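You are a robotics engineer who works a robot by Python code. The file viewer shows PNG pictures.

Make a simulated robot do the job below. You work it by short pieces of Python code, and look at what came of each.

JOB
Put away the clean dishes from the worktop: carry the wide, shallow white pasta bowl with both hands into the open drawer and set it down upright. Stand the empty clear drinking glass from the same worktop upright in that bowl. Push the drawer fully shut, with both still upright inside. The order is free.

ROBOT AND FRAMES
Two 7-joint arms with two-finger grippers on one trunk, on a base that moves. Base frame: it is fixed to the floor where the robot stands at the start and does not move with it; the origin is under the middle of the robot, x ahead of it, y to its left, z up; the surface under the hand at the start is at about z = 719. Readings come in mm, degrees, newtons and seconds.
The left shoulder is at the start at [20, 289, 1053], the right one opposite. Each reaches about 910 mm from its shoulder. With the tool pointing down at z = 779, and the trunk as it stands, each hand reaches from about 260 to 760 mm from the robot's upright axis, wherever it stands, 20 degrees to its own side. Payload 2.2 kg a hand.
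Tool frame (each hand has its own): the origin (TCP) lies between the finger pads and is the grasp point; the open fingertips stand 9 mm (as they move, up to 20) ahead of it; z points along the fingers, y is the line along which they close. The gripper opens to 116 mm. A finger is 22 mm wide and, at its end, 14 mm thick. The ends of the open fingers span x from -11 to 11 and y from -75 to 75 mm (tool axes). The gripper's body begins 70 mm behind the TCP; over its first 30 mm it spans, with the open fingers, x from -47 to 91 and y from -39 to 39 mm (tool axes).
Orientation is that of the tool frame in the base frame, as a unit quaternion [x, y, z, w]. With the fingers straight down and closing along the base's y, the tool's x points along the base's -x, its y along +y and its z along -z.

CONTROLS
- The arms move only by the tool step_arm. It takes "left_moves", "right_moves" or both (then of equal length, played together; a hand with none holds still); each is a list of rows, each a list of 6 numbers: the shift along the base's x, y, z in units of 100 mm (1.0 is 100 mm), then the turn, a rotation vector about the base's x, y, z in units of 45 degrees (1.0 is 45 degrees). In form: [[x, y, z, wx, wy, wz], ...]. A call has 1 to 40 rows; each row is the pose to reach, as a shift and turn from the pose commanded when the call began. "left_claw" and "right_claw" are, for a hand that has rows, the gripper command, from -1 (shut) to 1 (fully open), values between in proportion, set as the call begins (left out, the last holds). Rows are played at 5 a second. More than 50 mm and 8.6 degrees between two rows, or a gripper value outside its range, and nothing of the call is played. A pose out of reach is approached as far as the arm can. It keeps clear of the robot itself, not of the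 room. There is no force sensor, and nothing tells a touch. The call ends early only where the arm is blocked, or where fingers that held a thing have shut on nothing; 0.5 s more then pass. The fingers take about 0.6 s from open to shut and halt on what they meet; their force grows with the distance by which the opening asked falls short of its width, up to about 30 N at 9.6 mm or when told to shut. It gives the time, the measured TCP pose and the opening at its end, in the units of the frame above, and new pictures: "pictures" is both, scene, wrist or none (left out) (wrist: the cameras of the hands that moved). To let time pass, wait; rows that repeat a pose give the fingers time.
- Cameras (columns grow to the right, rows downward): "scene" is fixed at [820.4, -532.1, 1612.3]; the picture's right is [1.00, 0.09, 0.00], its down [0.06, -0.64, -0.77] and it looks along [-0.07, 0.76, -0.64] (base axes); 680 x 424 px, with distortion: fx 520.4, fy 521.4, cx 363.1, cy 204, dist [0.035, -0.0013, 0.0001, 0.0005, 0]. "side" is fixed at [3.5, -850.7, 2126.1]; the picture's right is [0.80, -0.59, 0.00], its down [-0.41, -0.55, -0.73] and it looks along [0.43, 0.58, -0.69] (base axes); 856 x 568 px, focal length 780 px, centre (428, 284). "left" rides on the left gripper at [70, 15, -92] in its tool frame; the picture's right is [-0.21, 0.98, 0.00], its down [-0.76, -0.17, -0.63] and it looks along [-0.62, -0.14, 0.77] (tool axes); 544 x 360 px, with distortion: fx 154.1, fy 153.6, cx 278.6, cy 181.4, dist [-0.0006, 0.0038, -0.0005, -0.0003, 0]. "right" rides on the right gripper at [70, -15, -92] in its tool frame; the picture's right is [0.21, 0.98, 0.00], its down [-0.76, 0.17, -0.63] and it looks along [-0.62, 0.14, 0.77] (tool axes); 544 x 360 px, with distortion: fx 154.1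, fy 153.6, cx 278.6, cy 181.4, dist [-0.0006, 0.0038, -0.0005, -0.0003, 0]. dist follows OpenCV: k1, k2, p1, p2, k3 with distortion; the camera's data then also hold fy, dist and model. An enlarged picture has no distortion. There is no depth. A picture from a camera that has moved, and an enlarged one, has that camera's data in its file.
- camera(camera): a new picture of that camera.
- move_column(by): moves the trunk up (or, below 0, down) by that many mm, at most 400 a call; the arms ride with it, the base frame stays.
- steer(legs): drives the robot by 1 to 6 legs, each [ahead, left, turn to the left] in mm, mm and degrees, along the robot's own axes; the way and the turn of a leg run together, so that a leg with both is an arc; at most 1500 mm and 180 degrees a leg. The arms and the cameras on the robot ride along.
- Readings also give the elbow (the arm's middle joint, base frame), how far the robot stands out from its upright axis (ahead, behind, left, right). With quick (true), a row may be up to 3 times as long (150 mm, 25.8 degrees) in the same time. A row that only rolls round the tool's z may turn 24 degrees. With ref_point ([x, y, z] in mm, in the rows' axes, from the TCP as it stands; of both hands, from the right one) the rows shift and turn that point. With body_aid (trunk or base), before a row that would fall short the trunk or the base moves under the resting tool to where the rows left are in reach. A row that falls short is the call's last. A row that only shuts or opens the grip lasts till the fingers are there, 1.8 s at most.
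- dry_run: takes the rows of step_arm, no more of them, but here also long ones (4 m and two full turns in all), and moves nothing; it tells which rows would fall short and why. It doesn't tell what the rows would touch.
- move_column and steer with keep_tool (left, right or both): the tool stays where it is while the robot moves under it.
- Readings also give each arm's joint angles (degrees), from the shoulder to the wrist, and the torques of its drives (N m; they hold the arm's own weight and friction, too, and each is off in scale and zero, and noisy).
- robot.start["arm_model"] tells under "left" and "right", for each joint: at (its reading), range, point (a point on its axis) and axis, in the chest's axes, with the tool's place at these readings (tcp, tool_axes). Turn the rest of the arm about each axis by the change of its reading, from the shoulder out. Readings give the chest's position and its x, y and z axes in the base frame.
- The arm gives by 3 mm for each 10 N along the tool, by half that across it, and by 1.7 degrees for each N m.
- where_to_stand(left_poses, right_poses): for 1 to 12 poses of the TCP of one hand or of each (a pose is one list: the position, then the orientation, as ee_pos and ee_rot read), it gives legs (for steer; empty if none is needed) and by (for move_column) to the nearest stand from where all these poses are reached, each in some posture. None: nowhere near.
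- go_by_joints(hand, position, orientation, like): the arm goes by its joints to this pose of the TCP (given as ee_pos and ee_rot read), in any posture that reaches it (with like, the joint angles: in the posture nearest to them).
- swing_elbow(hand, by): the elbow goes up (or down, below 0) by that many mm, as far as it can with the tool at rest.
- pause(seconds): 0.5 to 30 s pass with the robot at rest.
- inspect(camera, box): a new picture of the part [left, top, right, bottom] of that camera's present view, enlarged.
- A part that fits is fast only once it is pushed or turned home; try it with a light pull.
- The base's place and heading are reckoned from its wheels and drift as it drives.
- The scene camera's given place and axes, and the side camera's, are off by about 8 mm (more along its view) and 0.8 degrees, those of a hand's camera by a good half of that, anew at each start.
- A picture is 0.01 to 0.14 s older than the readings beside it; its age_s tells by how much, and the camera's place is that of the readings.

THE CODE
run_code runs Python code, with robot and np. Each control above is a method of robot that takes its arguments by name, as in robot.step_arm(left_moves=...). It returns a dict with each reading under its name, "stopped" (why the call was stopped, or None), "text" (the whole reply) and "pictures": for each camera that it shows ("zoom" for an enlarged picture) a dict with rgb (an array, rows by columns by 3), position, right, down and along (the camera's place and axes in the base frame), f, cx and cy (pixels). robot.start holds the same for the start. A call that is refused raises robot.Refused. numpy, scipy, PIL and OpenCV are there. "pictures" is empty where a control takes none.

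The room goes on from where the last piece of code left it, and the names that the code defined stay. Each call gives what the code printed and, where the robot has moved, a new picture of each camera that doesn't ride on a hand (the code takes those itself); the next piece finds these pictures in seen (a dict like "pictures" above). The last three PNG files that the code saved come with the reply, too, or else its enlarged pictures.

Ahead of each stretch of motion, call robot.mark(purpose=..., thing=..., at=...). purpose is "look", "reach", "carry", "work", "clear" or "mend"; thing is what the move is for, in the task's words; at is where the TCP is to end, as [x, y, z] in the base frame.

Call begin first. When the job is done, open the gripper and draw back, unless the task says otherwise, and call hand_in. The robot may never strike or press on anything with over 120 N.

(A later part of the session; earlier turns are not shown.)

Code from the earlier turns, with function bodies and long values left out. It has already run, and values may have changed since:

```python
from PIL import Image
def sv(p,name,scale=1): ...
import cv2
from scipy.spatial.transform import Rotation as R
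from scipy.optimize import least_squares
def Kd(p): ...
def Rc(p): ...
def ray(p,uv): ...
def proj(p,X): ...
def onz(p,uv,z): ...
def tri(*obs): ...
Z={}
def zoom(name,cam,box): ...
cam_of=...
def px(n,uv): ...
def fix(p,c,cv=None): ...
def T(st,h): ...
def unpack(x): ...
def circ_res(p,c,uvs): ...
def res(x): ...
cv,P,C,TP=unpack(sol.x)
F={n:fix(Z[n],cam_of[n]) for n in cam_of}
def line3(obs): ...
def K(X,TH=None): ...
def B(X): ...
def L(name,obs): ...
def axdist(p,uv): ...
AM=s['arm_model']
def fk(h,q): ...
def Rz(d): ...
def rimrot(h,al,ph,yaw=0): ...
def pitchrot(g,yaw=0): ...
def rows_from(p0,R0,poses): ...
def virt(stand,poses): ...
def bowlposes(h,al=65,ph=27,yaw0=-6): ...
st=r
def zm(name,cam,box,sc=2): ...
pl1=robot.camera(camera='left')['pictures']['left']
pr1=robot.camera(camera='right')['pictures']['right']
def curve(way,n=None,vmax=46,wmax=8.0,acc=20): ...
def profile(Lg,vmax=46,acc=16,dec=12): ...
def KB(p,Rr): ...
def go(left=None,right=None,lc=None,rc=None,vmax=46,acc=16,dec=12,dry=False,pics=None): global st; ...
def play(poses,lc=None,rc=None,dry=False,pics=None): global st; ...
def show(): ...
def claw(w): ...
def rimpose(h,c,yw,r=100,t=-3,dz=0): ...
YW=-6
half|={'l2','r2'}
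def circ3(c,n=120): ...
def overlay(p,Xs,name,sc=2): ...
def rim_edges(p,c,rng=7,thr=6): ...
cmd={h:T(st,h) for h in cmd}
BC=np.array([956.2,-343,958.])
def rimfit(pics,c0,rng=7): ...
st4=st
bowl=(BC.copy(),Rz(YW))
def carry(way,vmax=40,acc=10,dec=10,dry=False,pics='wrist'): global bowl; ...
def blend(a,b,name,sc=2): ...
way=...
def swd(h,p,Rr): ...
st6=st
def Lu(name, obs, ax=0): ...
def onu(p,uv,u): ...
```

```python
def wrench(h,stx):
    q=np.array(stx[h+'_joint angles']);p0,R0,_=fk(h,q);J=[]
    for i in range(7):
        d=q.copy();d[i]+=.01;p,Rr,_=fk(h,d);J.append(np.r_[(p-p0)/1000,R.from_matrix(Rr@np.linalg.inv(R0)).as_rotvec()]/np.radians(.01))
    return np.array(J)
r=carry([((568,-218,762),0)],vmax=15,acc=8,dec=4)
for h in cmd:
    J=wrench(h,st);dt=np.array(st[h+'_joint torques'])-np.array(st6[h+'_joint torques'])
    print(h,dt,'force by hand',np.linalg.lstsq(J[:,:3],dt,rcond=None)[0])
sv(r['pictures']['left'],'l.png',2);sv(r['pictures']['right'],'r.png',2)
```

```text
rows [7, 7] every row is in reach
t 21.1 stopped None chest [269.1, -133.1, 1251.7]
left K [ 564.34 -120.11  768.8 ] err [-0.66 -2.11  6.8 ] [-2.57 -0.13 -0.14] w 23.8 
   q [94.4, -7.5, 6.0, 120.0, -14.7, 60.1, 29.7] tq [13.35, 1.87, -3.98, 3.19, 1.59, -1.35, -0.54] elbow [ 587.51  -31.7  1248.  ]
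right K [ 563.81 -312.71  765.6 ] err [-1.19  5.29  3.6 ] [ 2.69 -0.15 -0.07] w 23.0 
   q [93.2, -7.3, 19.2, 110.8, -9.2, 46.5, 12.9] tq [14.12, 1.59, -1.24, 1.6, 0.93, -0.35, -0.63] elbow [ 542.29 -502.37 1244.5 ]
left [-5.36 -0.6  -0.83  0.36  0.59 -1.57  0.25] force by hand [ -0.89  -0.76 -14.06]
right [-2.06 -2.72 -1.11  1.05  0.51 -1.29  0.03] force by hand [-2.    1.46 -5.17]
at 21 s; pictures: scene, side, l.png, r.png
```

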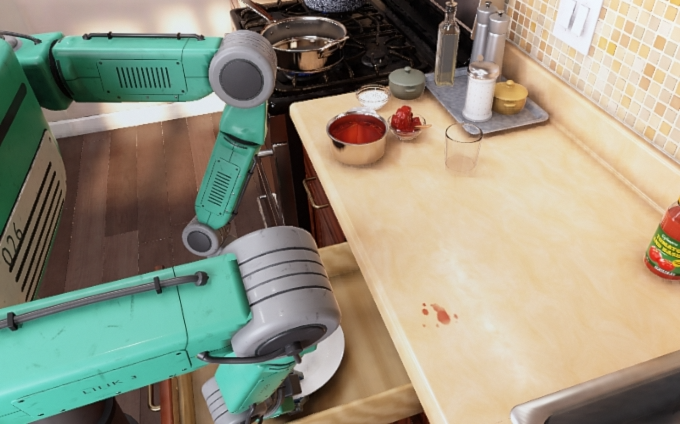

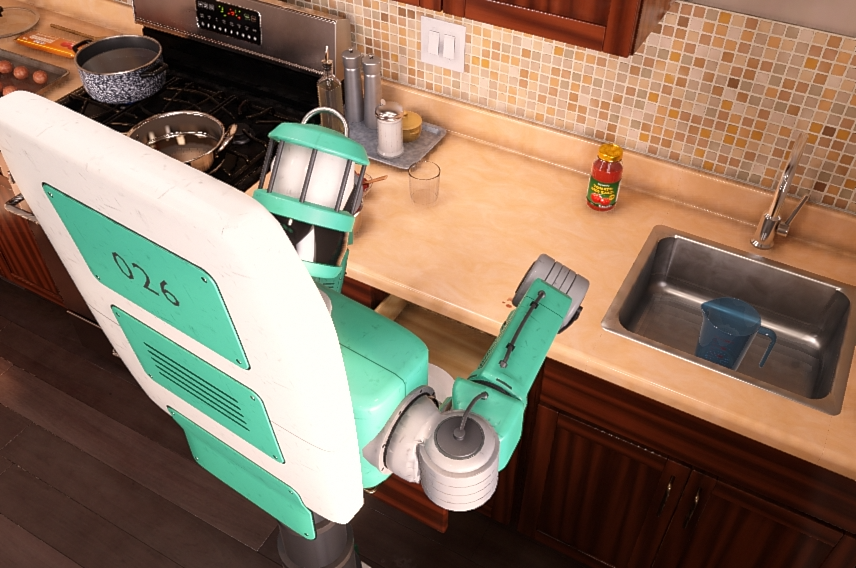

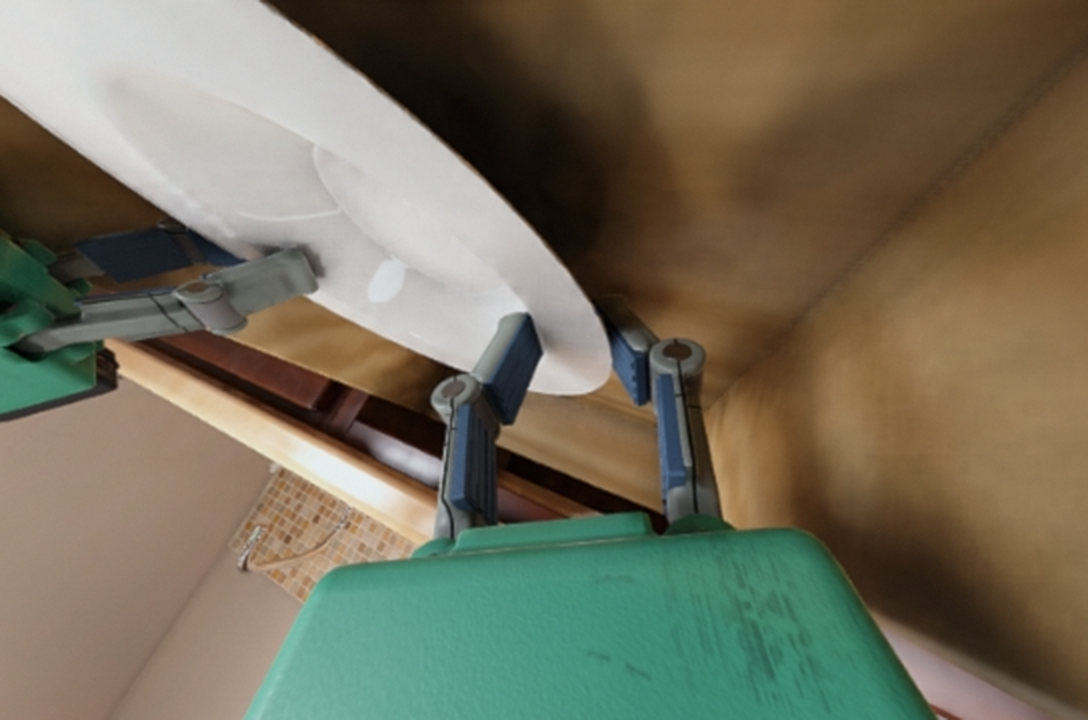

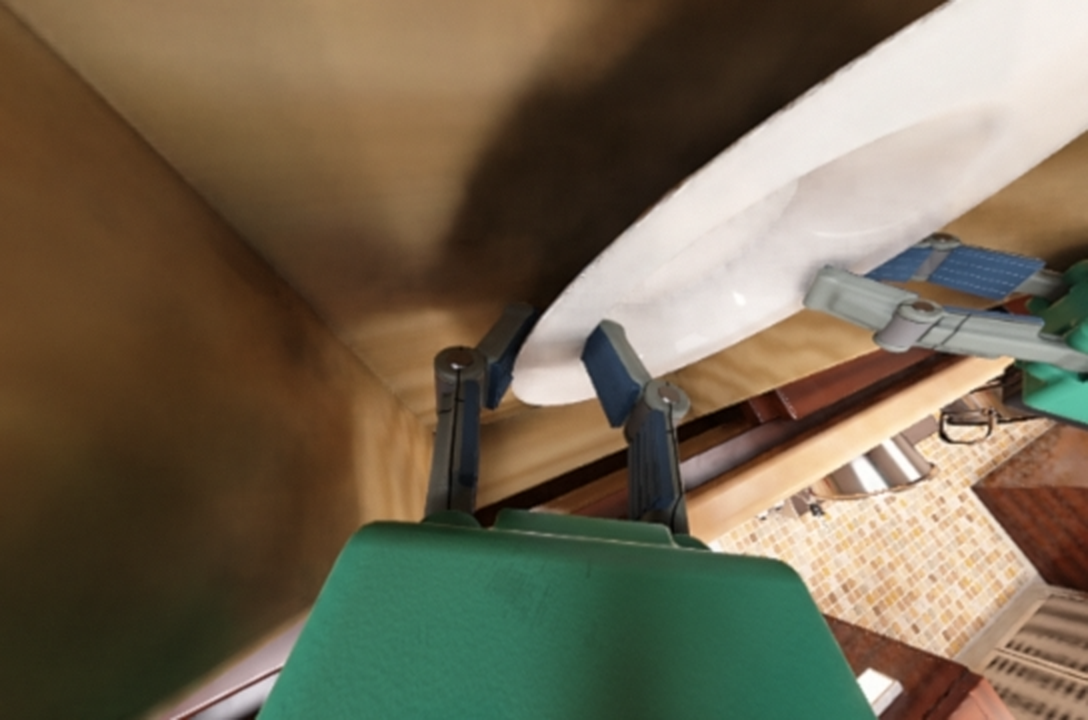

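```python
st7=st
BP=np.array([568,-218,765.])
robot.mark(purpose='clear',thing='white pasta bowl',at=[float(a) for a in B(rimpose('right',BP,0,r=109,t=-5,dz=55)[0])])
r=play({h:[KB(*rimpose(h,BP,0))] for h in cmd},claw(55),claw(55),pics='wrist')
st8=st
sv(r['pictures']['left'],'l.png',2);sv(r['pictures']['right'],'r.png',2)
```

```text
rows [1, 1] every row is in reach
t 22.6 stopped None chest [271.1, -132.6, 1251.1]
left K [ 566.06 -119.25  765.4 ] err [ 1.06 -1.25  0.4 ] [-0.27  0.34 -0.2 ] w 54.0 
   q [94.9, -8.8, 6.0, 120.0, -12.2, 58.6, 28.8] tq [18.74, -0.45, 1.54, 1.8, -0.06, 0.71, -0.04] elbow [ 588.31  -41.2  1252.6 ]
right K [ 565.45 -317.76  763.2 ] err [ 0.45  0.24 -1.8 ] [ 0.05 -0.16 -0.1 ] w 52.8 
   q [94.2, -9.3, 18.3, 111.1, -5.9, 46.3, 11.7] tq [15.3, 1.33, 4.44, 0.0, -0.28, 0.86, 0.02] elbow [ 539.27 -489.31 1249.5 ]
at 23 s; pictures: scene, side, l.png, r.png
```

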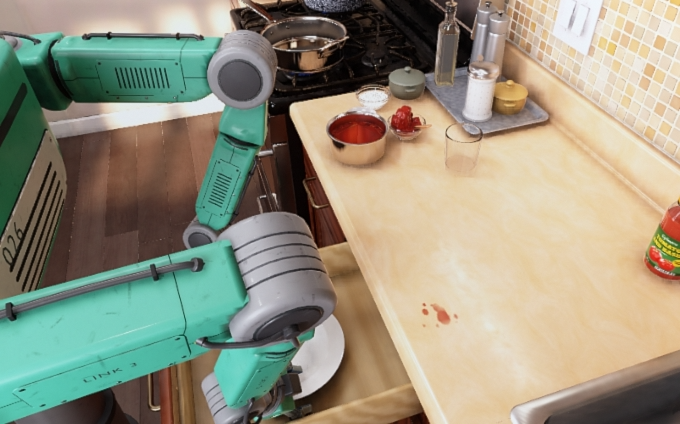

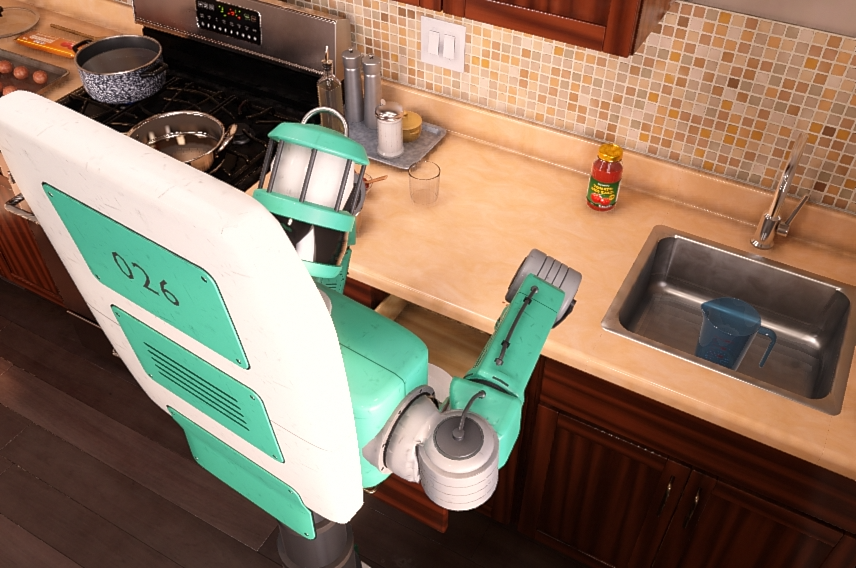

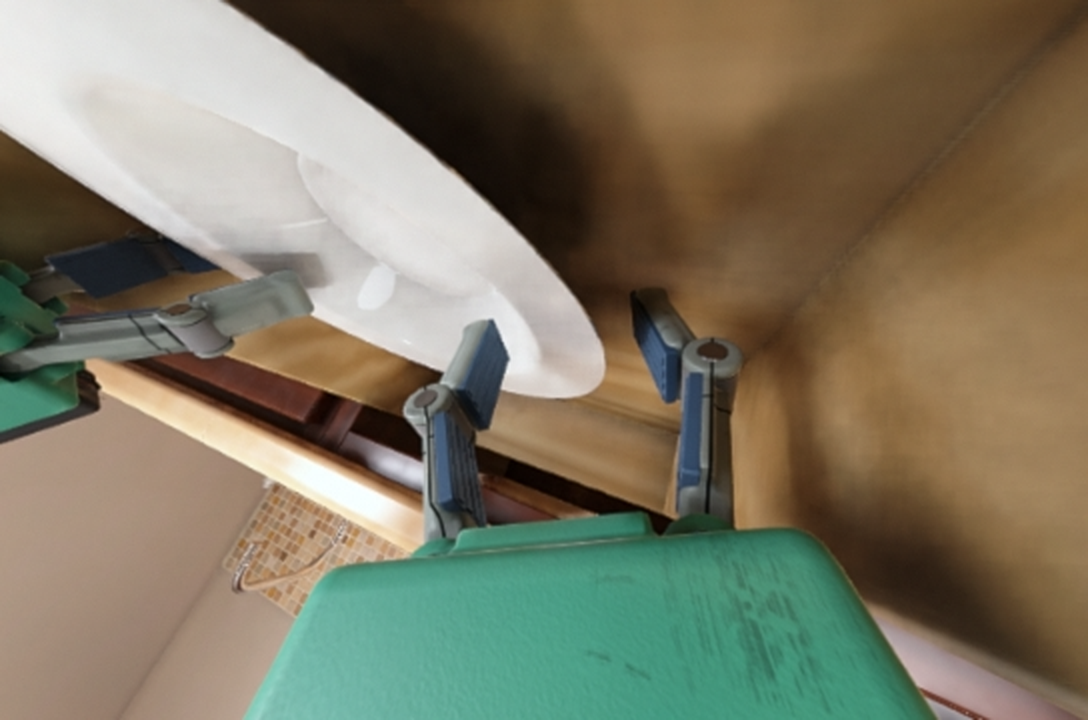

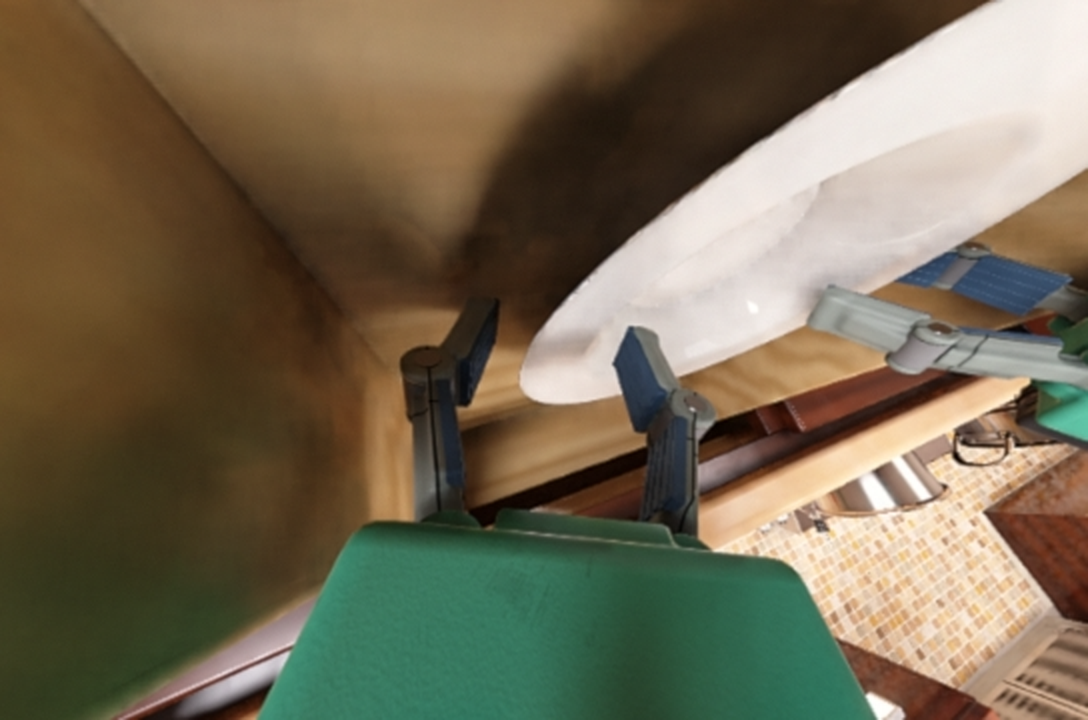

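```python
for h in cmd: cmd[h]=(cmd[h][0],cmd[h][1])
GC=np.array([1036.5,7.9,980.]);GR=pitchrot(48,-8)
def slerp(a,b,t): return R.from_rotvec((b*a.inv()).as_rotvec()*t)*a
RL=rimrot('left',65,27,0)
wl=[rimpose('left',BP,0,r=108,t=-4,dz=28),rimpose('left',BP,0,r=110,t=0,dz=70),(np.array([635,-100,925.]),slerp(RL,GR,.2))]
wr=[rimpose('right',BP,0,r=109,t=-4,dz=28),rimpose('right',BP,0,r=113,t=-4,dz=80),rimpose('right',BP,0,r=175,t=-8,dz=165)]
wl2=[(np.array([720,-75,1000.]),slerp(RL,GR,.45)),(np.array([850,-15,1050.]),slerp(RL,GR,.85)),(GC+GR.apply([0,0,-95]),GR)]
print([round(swd('left',*w)) for w in wl+wl2],[round(swd('right',*w)) for w in wr])
r=go(wl,wr,vmax=40,acc=10,dec=20,pics='wrist');st9=st
if r and r['stopped'] is None:
    robot.mark(purpose='reach',thing='clear drinking glass',at=[float(a) for a in B(GC)])
    r=go(wl2,None,claw(104),None,vmax=46,acc=20,dec=14,pics='wrist')
sv(st9['pictures']['right'],'r.png',2);sv(st9['pictures']['left'],'l9.png',2);sv(st['pictures']['left'],'l.png',2)
```

```text
[383, 355, 348, 388, 487, 603] [428, 393, 329]
rows [8, 8] every row is in reach
t 25.1 stopped None chest [271.2, -133.0, 1251.5]
left K [ 633.71 -101.38  925.6 ] err [-1.29 -1.38  0.6 ] [-0.36  0.14 -0.14] w 54.0 
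   q [124.8, -7.1, 7.1, 131.6, -13.1, 42.6, 30.5] tq [18.04, 1.24, 0.53, -0.37, 0.0, 0.9, -0.1] elbow [ 541.21  -26.58 1432.9 ]
right K [ 558.79 -393.28  929.7 ] err [-1.21 -0.28 -0.3 ] [ 0.05 -0.16 -0.1 ] w 52.8 
   q [121.9, 4.3, 18.2, 135.4, -9.6, 40.0, 11.5] tq [14.36, 0.87, 4.05, -0.67, -0.31, 0.89, 0.04] elbow [ 499.64 -570.92 1417.7 ]
rows [12] every row is in reach
t 28.7 stopped None chest [270.1, -132.0, 1251.4]
left K [ 974.9    15.32 1050.5 ] err [ 1.35 -1.42 -0.1 ] [-0.18  0.24 -0.03] w 103.0 
   q [120.6, 9.9, 7.6, 72.8, -31.0, -7.2, 17.9] tq [26.7, -1.98, 1.9, -6.82, 0.08, 0.9, -0.02] elbow [ 563.01   78.96 1407.3 ]
right K [ 558.64 -391.45  930.3 ] err [-1.36  1.55  0.3 ] [ 0.05 -0.16 -0.1 ] w 52.8 
   q [122.0, 4.2, 18.2, 135.5, -9.5, 40.2, 11.4] tq [14.54, 1.9, 4.15, -0.59, -0.28, 0.9, 0.01] elbow [ 498.27 -573.92 1423.2 ]
at 29 s; pictures: scene, side, r.png, l9.png, l.png
```

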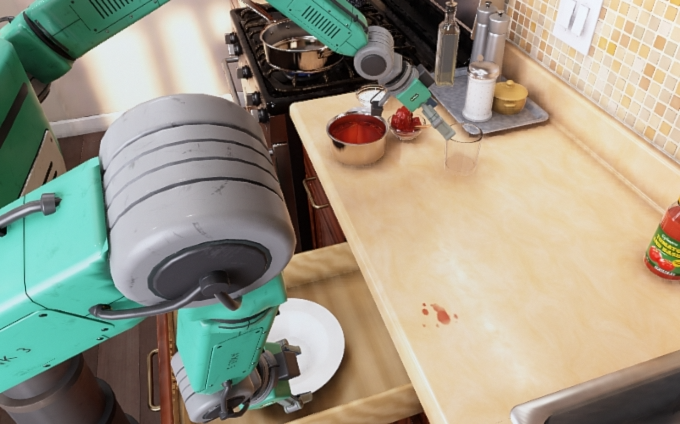

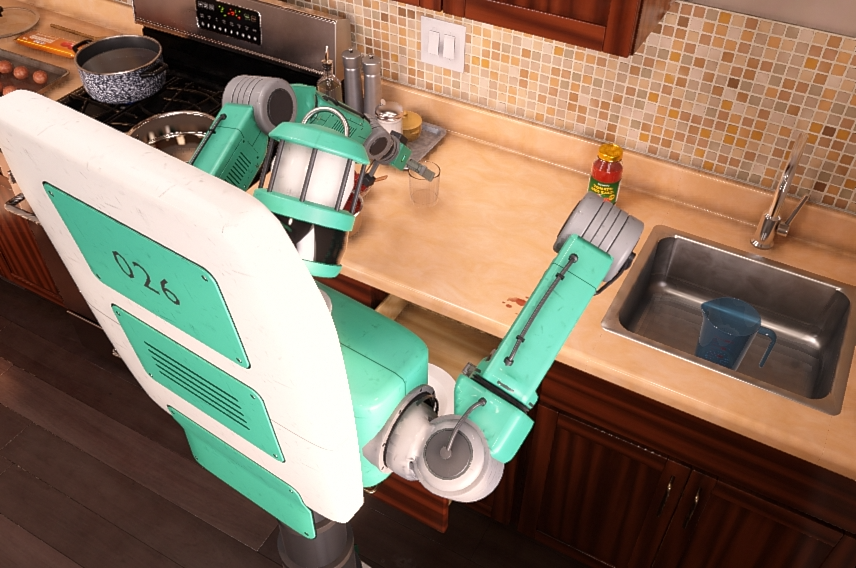

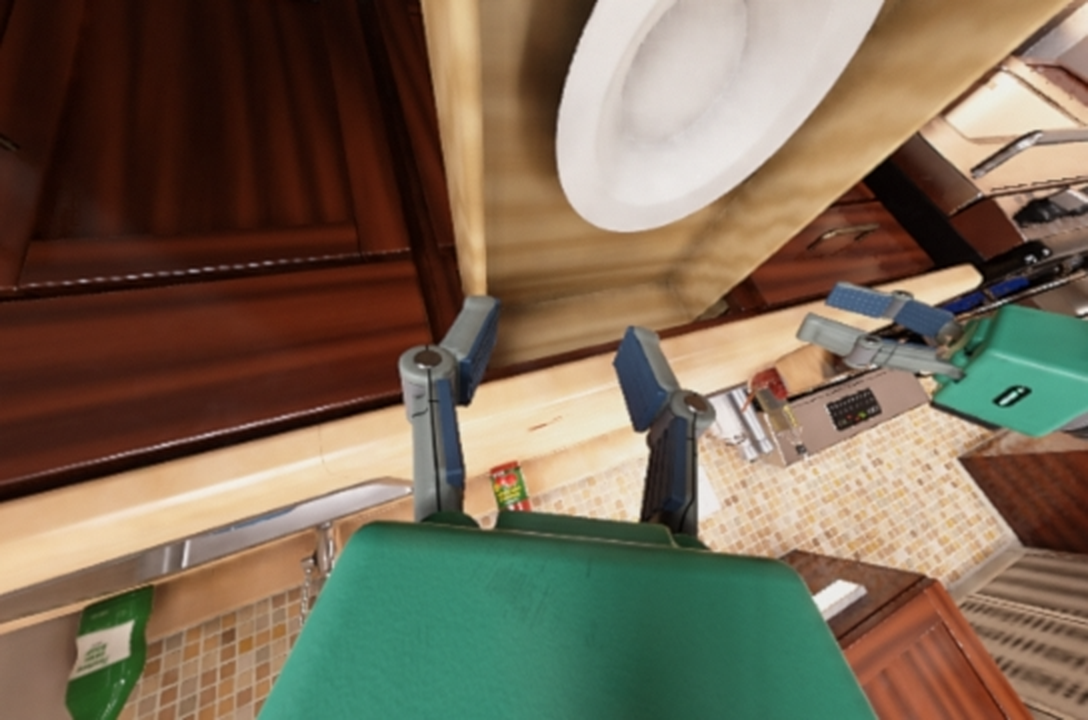

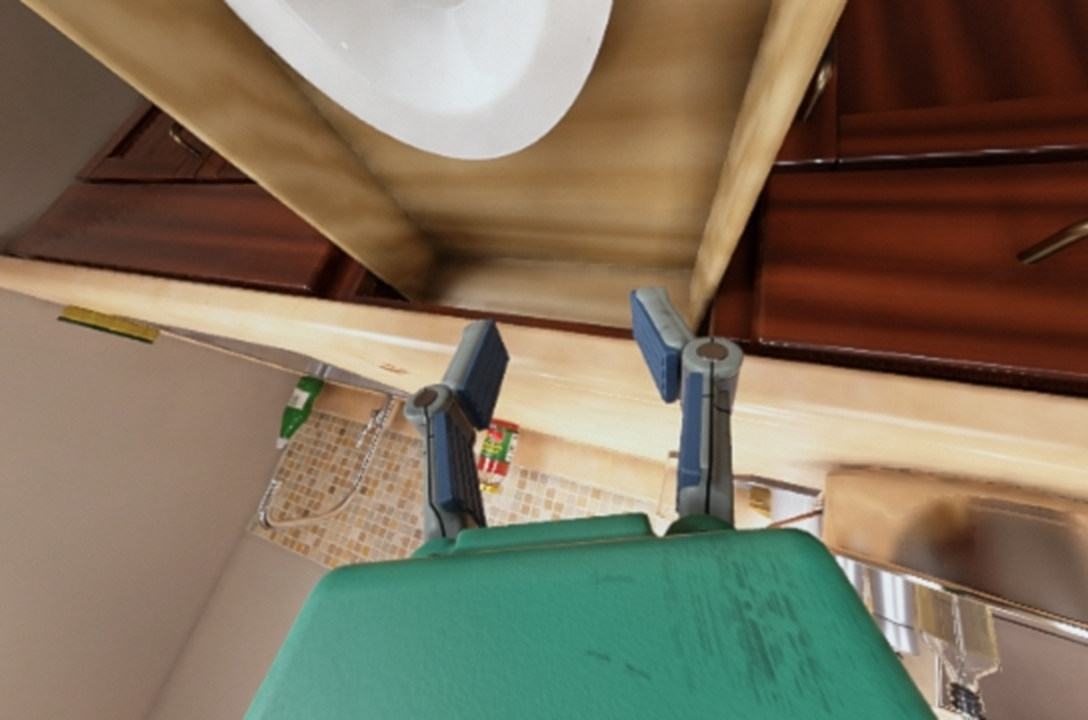

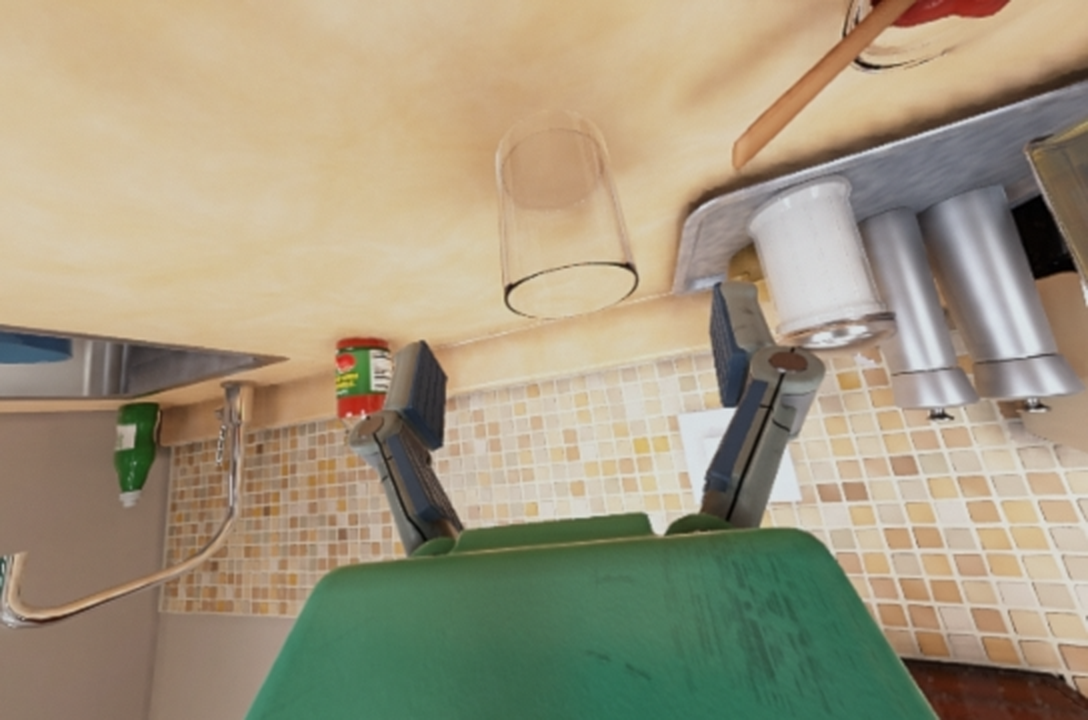

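```python
st10=st
p=fix(st['pictures']['left'],'left')
e=(np.array([(503,298),(520,279),(560,265),(600,261),(625,263),(639,279),(625,299),(590,314),(545,320),(515,313)])+.5)/2-.5
so=least_squares(lambda c:circ_res(p,[*c,40],e),C['grim'][:3]);print(K(so.x),so.fun)
t,Rr=T(st,'left');print('in tool',Rr.inv().apply(so.x-t))
print('spoon',onu(p,(368.5,82),1002))
for stx,h in((st9,'left'),(st9,'right'),(st8,'left'),(st8,'right')):
    q=fix(stx['pictures'][h],h);c=B([568,-218,763])
    for rng in(7,3):
        ee=rim_edges(q,[*c,115],rng=rng);so2=least_squares(lambda c:circ_res(q,[*c,115],ee),c,loss='cauchy',f_scale=.5);c=so2.x
    print(h,K(c),np.median(abs(so2.fun)))
overlay(p,[circ3([*so.x,40]),circ3([*(so.x-[0,0,92]),35]),circ3([*(so.x-[0,0,81]),32.5])],'l.png')
```

```text
[1035.      7.19 1005.79] [ 0.25 -0.27  0.01  0.05 -0.75  0.71 -0.27 -0.64 -0.73  0.4 ]
in tool [-15.43   0.51  73.75]
spoon [1002.     93.41  980.89]
left [ 563.66 -216.85  768.81] 0.02526127018537805
right [ 562.94 -221.12  765.8 ] 0.2289668950764149
left [ 564.59 -219.29  764.22] 0.22335579596800975
right [ 566.62 -218.87  762.75] 0.23338800135105287
at 29 s; pictures: l.png
```

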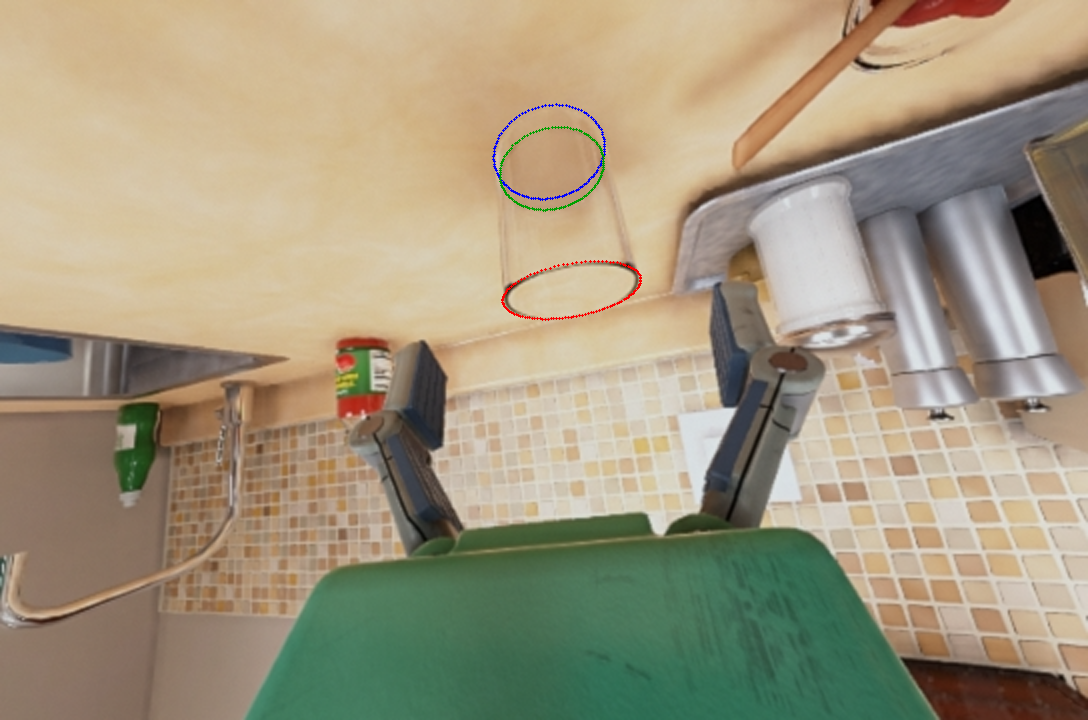

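```python
GC=np.array([1034.,9.0,979.])
r=go([(GC,GR)],None,vmax=28,acc=14,dec=8,pics='wrist');st11=st
sv(st['pictures']['left'],'l0.png',2)
if r['stopped'] is None and np.linalg.norm(T(st,'left')[0]-cmd['left'][0])<5:
    r=play({'left':[cmd['left']]},claw(64),pics='wrist');st12=st
    sv(st['pictures']['left'],'l.png',2)
zm('z','scene',[380,90,520,185],1);
```

```text
rows [6] every row is in reach
t 30.3 stopped None chest [270.5, -131.8, 1251.4]
left K [1034.56    7.92  980.3 ] err [ 0.56 -1.08  1.3 ] [-0.18  0.35  0.08] w 103.0 
   q [101.2, 10.6, 17.8, 45.9, -31.0, -16.1, 10.2] tq [28.7, -1.39, 2.85, -7.3, 0.06, 1.0, -0.08] elbow [ 595.04   74.9  1292.7 ]
right K [ 558.59 -391.32  930.4 ] err [-1.41  1.68  0.4 ] [ 0.05 -0.16 -0.1 ] w 52.8 
   q [122.0, 4.2, 18.2, 135.6, -9.5, 40.3, 11.4] tq [14.48, 2.1, 4.02, -0.65, -0.29, 0.92, 0.03] elbow [ 498.27 -573.92 1423.2 ]
rows [1] every row is in reach
t 31.5 stopped None chest [270.5, -131.6, 1251.4]
left K [1033.5     7.52  979.1 ] err [-0.5  -1.48  0.1 ] [-0.32  0.28  0.03] w 80.5 
   q [101.2, 10.6, 17.7, 46.0, -31.0, -16.0, 10.3] tq [29.77, -1.43, 3.08, -7.46, -0.01, 0.82, -0.13] elbow [ 595.04   74.9  1292.7 ]
right K [ 558.72 -391.27  930.3 ] err [-1.28  1.73  0.3 ] [ 0.05 -0.16 -0.1 ] w 52.8 
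   q [122.0, 4.2, 18.2, 135.6, -9.5, 40.3, 11.4] tq [14.82, 1.4, 3.94, -0.33, -0.25, 0.91, 0.04] elbow [ 498.27 -573.92 1423.2 ]
at 32 s; pictures: scene, side, l0.png, l.png, z.png
```

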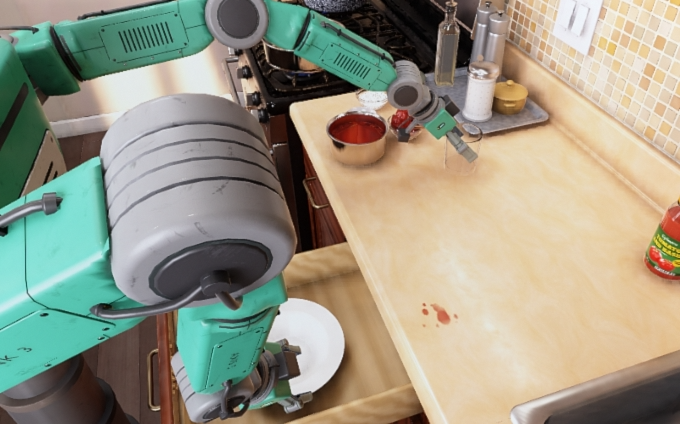

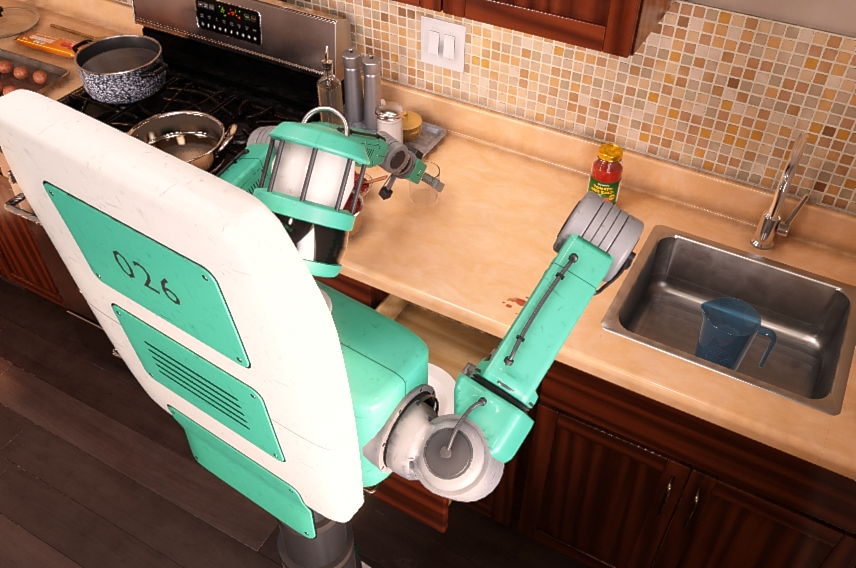

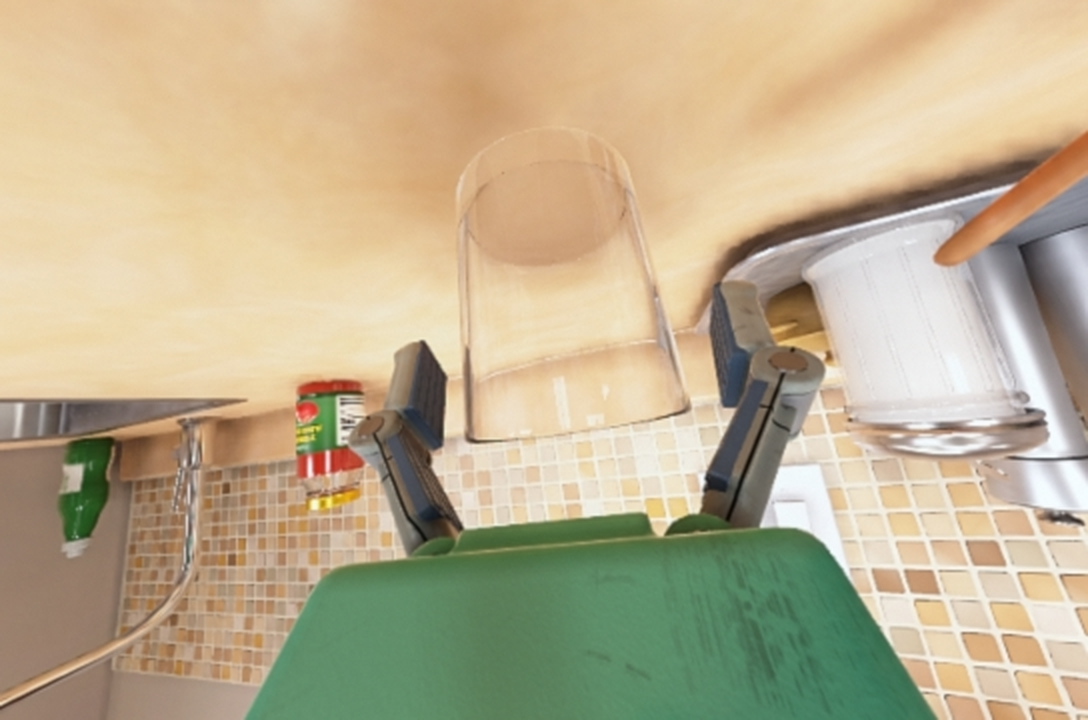

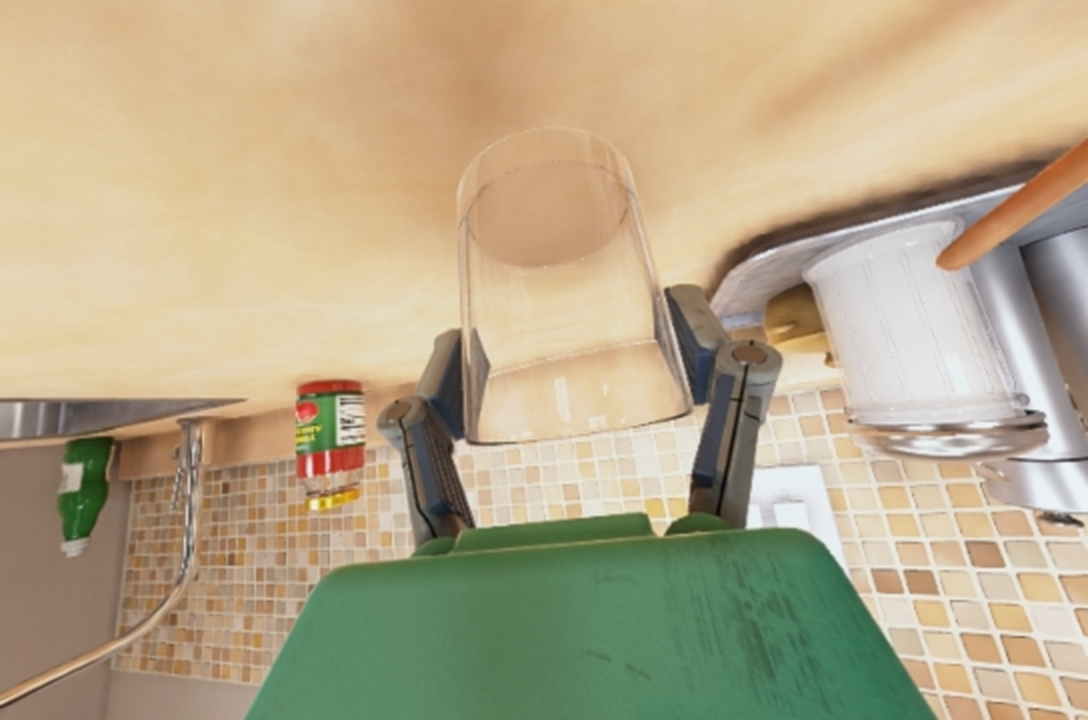

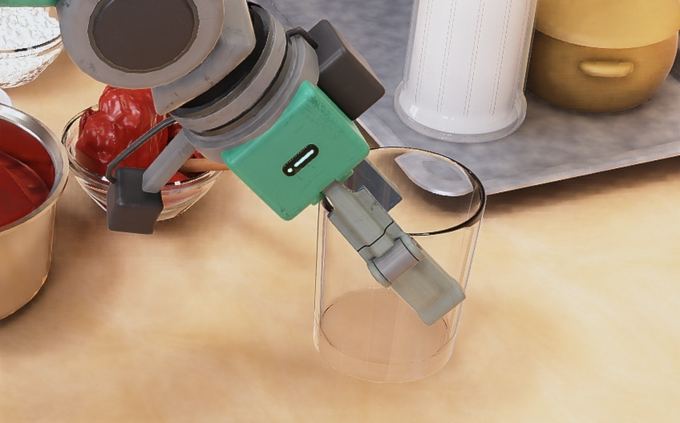

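```python
GP=np.array([564.5,-218,791.]);GR2=pitchrot(48,-12)
way=[(GC+[-4,-3,25],GR),(np.array([975,-25,1030.]),GR),(np.array([800,-125,1030.]),slerp(GR,GR2,.5)),(np.array([660,-190,1005.]),GR2),(np.array([585,-215,925.]),GR2),(GP+[0,0,35],GR2)]
print([round(swd('left',*w)) for w in way])
robot.mark(purpose='carry',thing='clear drinking glass',at=[float(a) for a in B(GP)])
r=go(way,None,vmax=40,acc=9,dec=7,pics='wrist');st13=st
sv(st['pictures']['left'],'l.png',2);blend(st12['pictures']['left'],st['pictures']['left'],'bl.png')
pr13=robot.camera(camera='right')['pictures']['right'];sv(pr13,'r.png',2)
```

```text
[665, 609, 460, 371, 364, 412]
rows [22] every row is in reach
t 38.2 stopped None chest [271.2, -133.3, 1251.6]
left K [ 565.84 -219.53  826.7 ] err [ 1.34 -1.53  0.7 ] [-0.27  0.11  0.22] w 81.7 
   q [94.6, -9.8, 32.9, 119.1, 28.1, 74.2, -26.8] tq [18.39, 0.6, 5.37, 1.18, -0.48, 1.21, -0.04] elbow [ 580.38  -60.34 1255.1 ]
right K [ 559.27 -393.17  931.1 ] err [-0.73 -0.17  1.1 ] [ 0.05 -0.16 -0.1 ] w 52.8 
   q [122.1, 4.0, 18.0, 135.4, -10.0, 40.0, 12.0] tq [14.49, 1.72, 4.09, -0.64, -0.24, 0.91, 0.03] elbow [ 499.69 -569.62 1421.4 ]
at 38 s; pictures: scene, side, l.png, bl.png, r.png
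```

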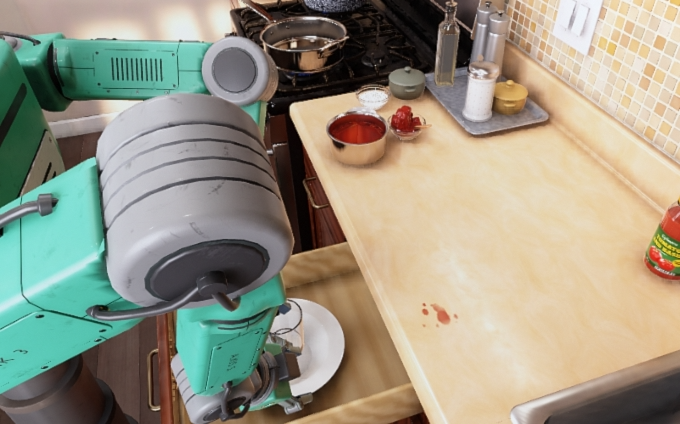

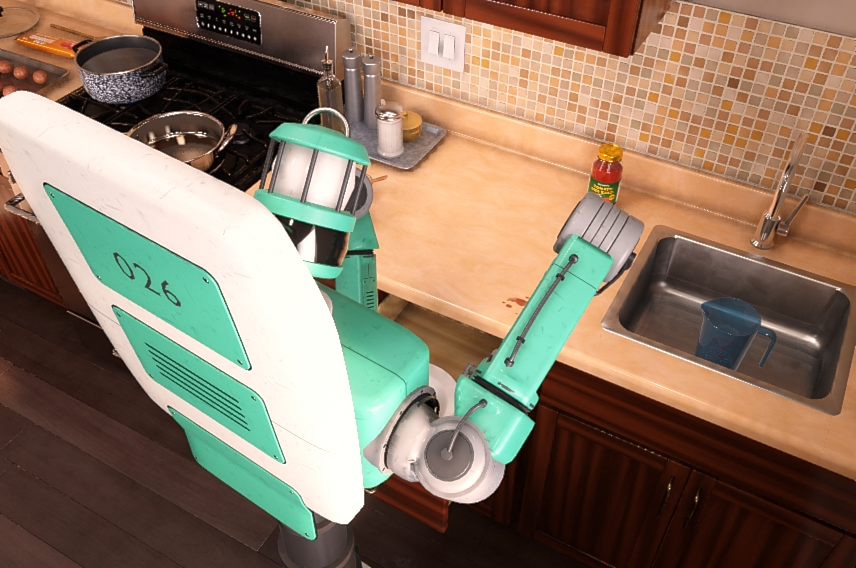

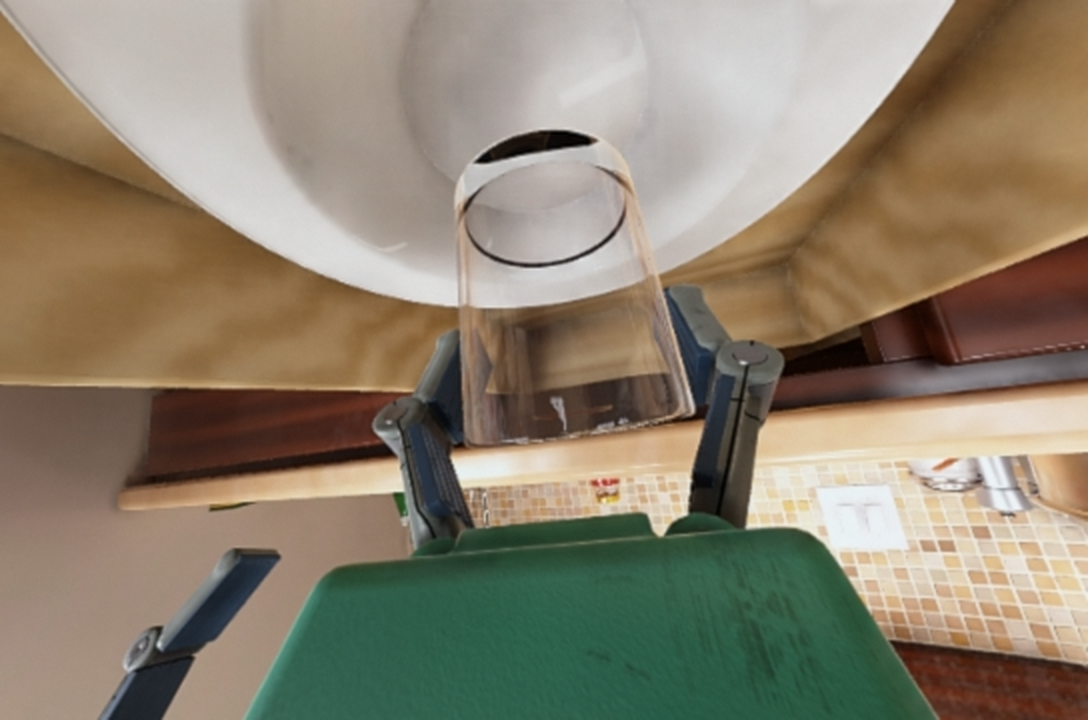

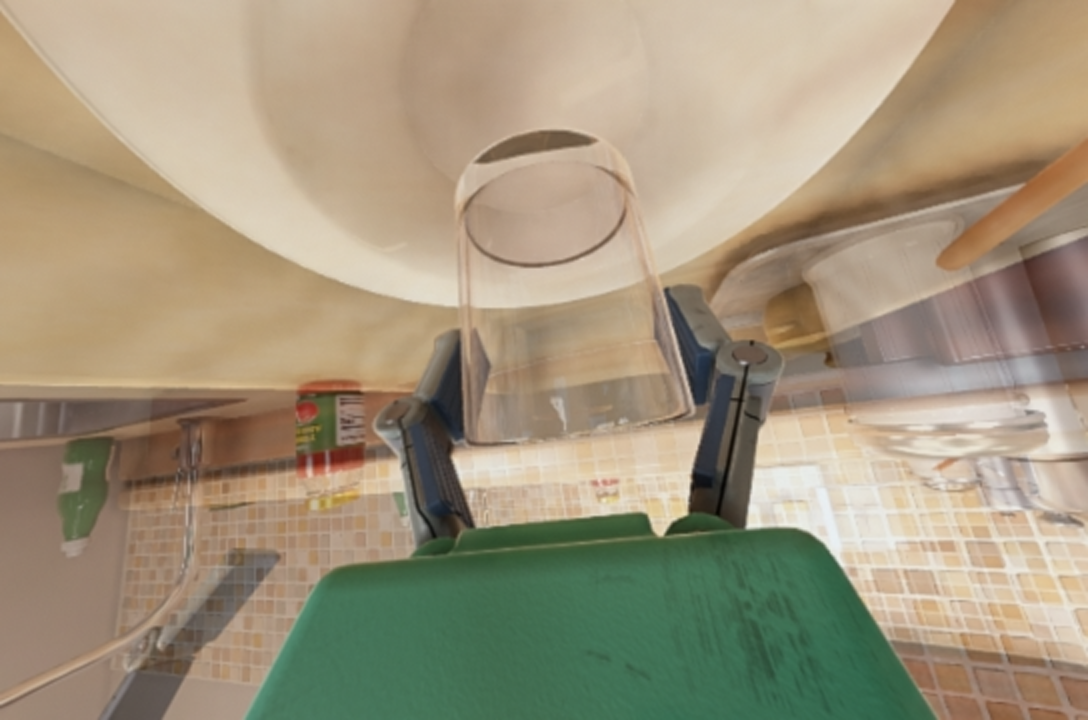

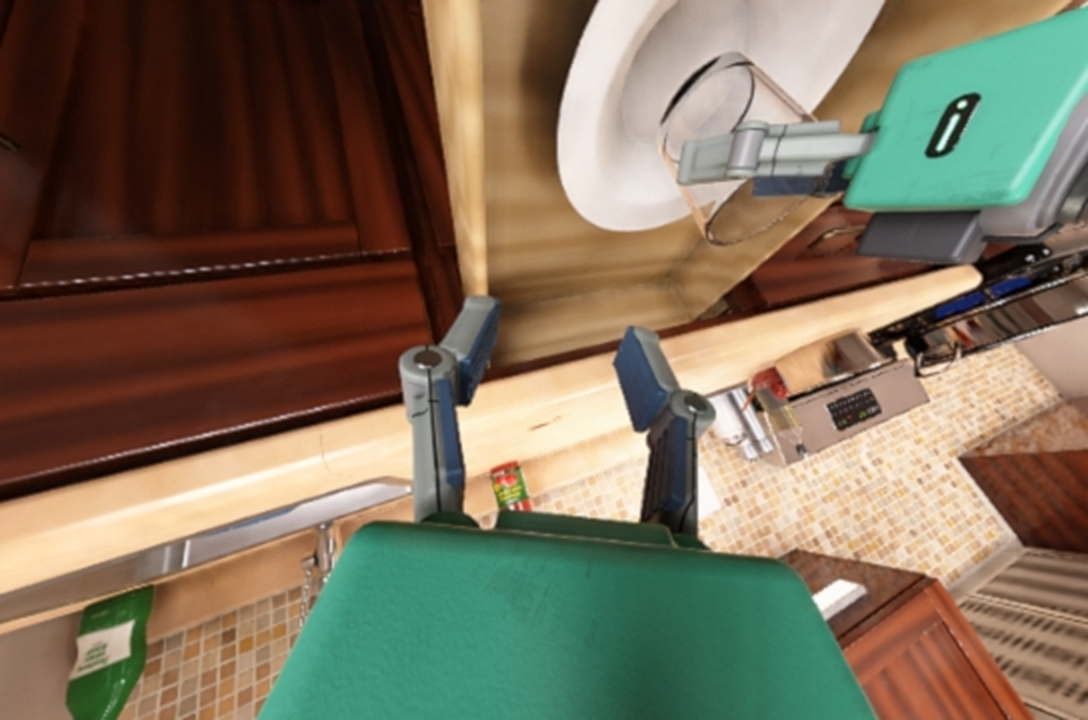

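```python
q=fix(st['pictures']['left'],'left');c=B([565,-219,764])
for rng in(7,3):
    ee=rim_edges(q,[*c,115],rng=rng);so2=least_squares(lambda c:circ_res(q,[*c,115],ee),c,loss='cauchy',f_scale=.5);c=so2.x
print('bowl',K(c),np.median(abs(so2.fun)))
e=(np.array([(464,217),(480,187),(520,165),(560,161),(605,170),(627,203),(610,240),(570,262),(530,267),(485,254)])+.5)/2-.5
sg=least_squares(lambda c:circ_res(q,[*c,32.5],e),B([565,-219,770]));print('glass floor',K(sg.x),sg.fun)
off=K(c)-K(sg.x);print('offset',off,'drop',(sg.x[2]-11.3)-(c[2]-38.9))
if np.linalg.norm(off[:2])<7:
    GP=np.array([GP[0]+off[0],GP[1]+off[1],789.5])
    r=go([(GP,GR2)],None,vmax=12,acc=8,dec=3.5,pics='wrist');st14=st
    J=wrench('left',st);dt=np.array(st['left_joint torques'])-np.array(st13['left_joint torques']);print(dt,np.linalg.lstsq(J[:,:3],dt,rcond=None)[0])
    sv(st['pictures']['left'],'l.png',2);zm('zr','right',[260,0,450,130])
```

```text
bowl [ 566.76 -220.81  766.  ] 0.2587996531509404
glass floor [ 566.71 -220.49  774.94] [ 0.45 -0.41 -0.54  0.41 -0.25  0.63 -0.31 -0.71 -0.44  0.51]
offset [ 0.05 -0.32 -8.94] drop 36.54022287897726
rows [6] every row is in reach
t 39.8 stopped None chest [271.2, -133.4, 1251.6]
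left K [ 565.08 -219.73  790.3 ] err [ 0.53 -1.41  0.8 ] [-0.19  0.2   0.12] w 81.7 
   q [89.5, -11.0, 30.0, 114.0, 25.6, 73.5, -25.9] tq [18.37, 0.19, 5.23, 1.75, -0.51, 1.23, -0.03] elbow [ 575.67  -66.76 1220.5 ]
right K [ 559.23 -393.27  931.1 ] err [-0.77 -0.27  1.1 ] [ 0.05 -0.16 -0.1 ] w 52.8 
   q [122.1, 4.0, 18.0, 135.4, -9.9, 40.0, 12.0] tq [14.21, 1.85, 4.04, -0.48, -0.31, 0.9, 0.04] elbow [ 499.69 -569.62 1421.4 ]
[-0.02 -0.41 -0.14  0.57 -0.03  0.02  0.01] [-1.25  0.46  1.28]
at 40 s; pictures: scene, side, l.png, zr.png
```

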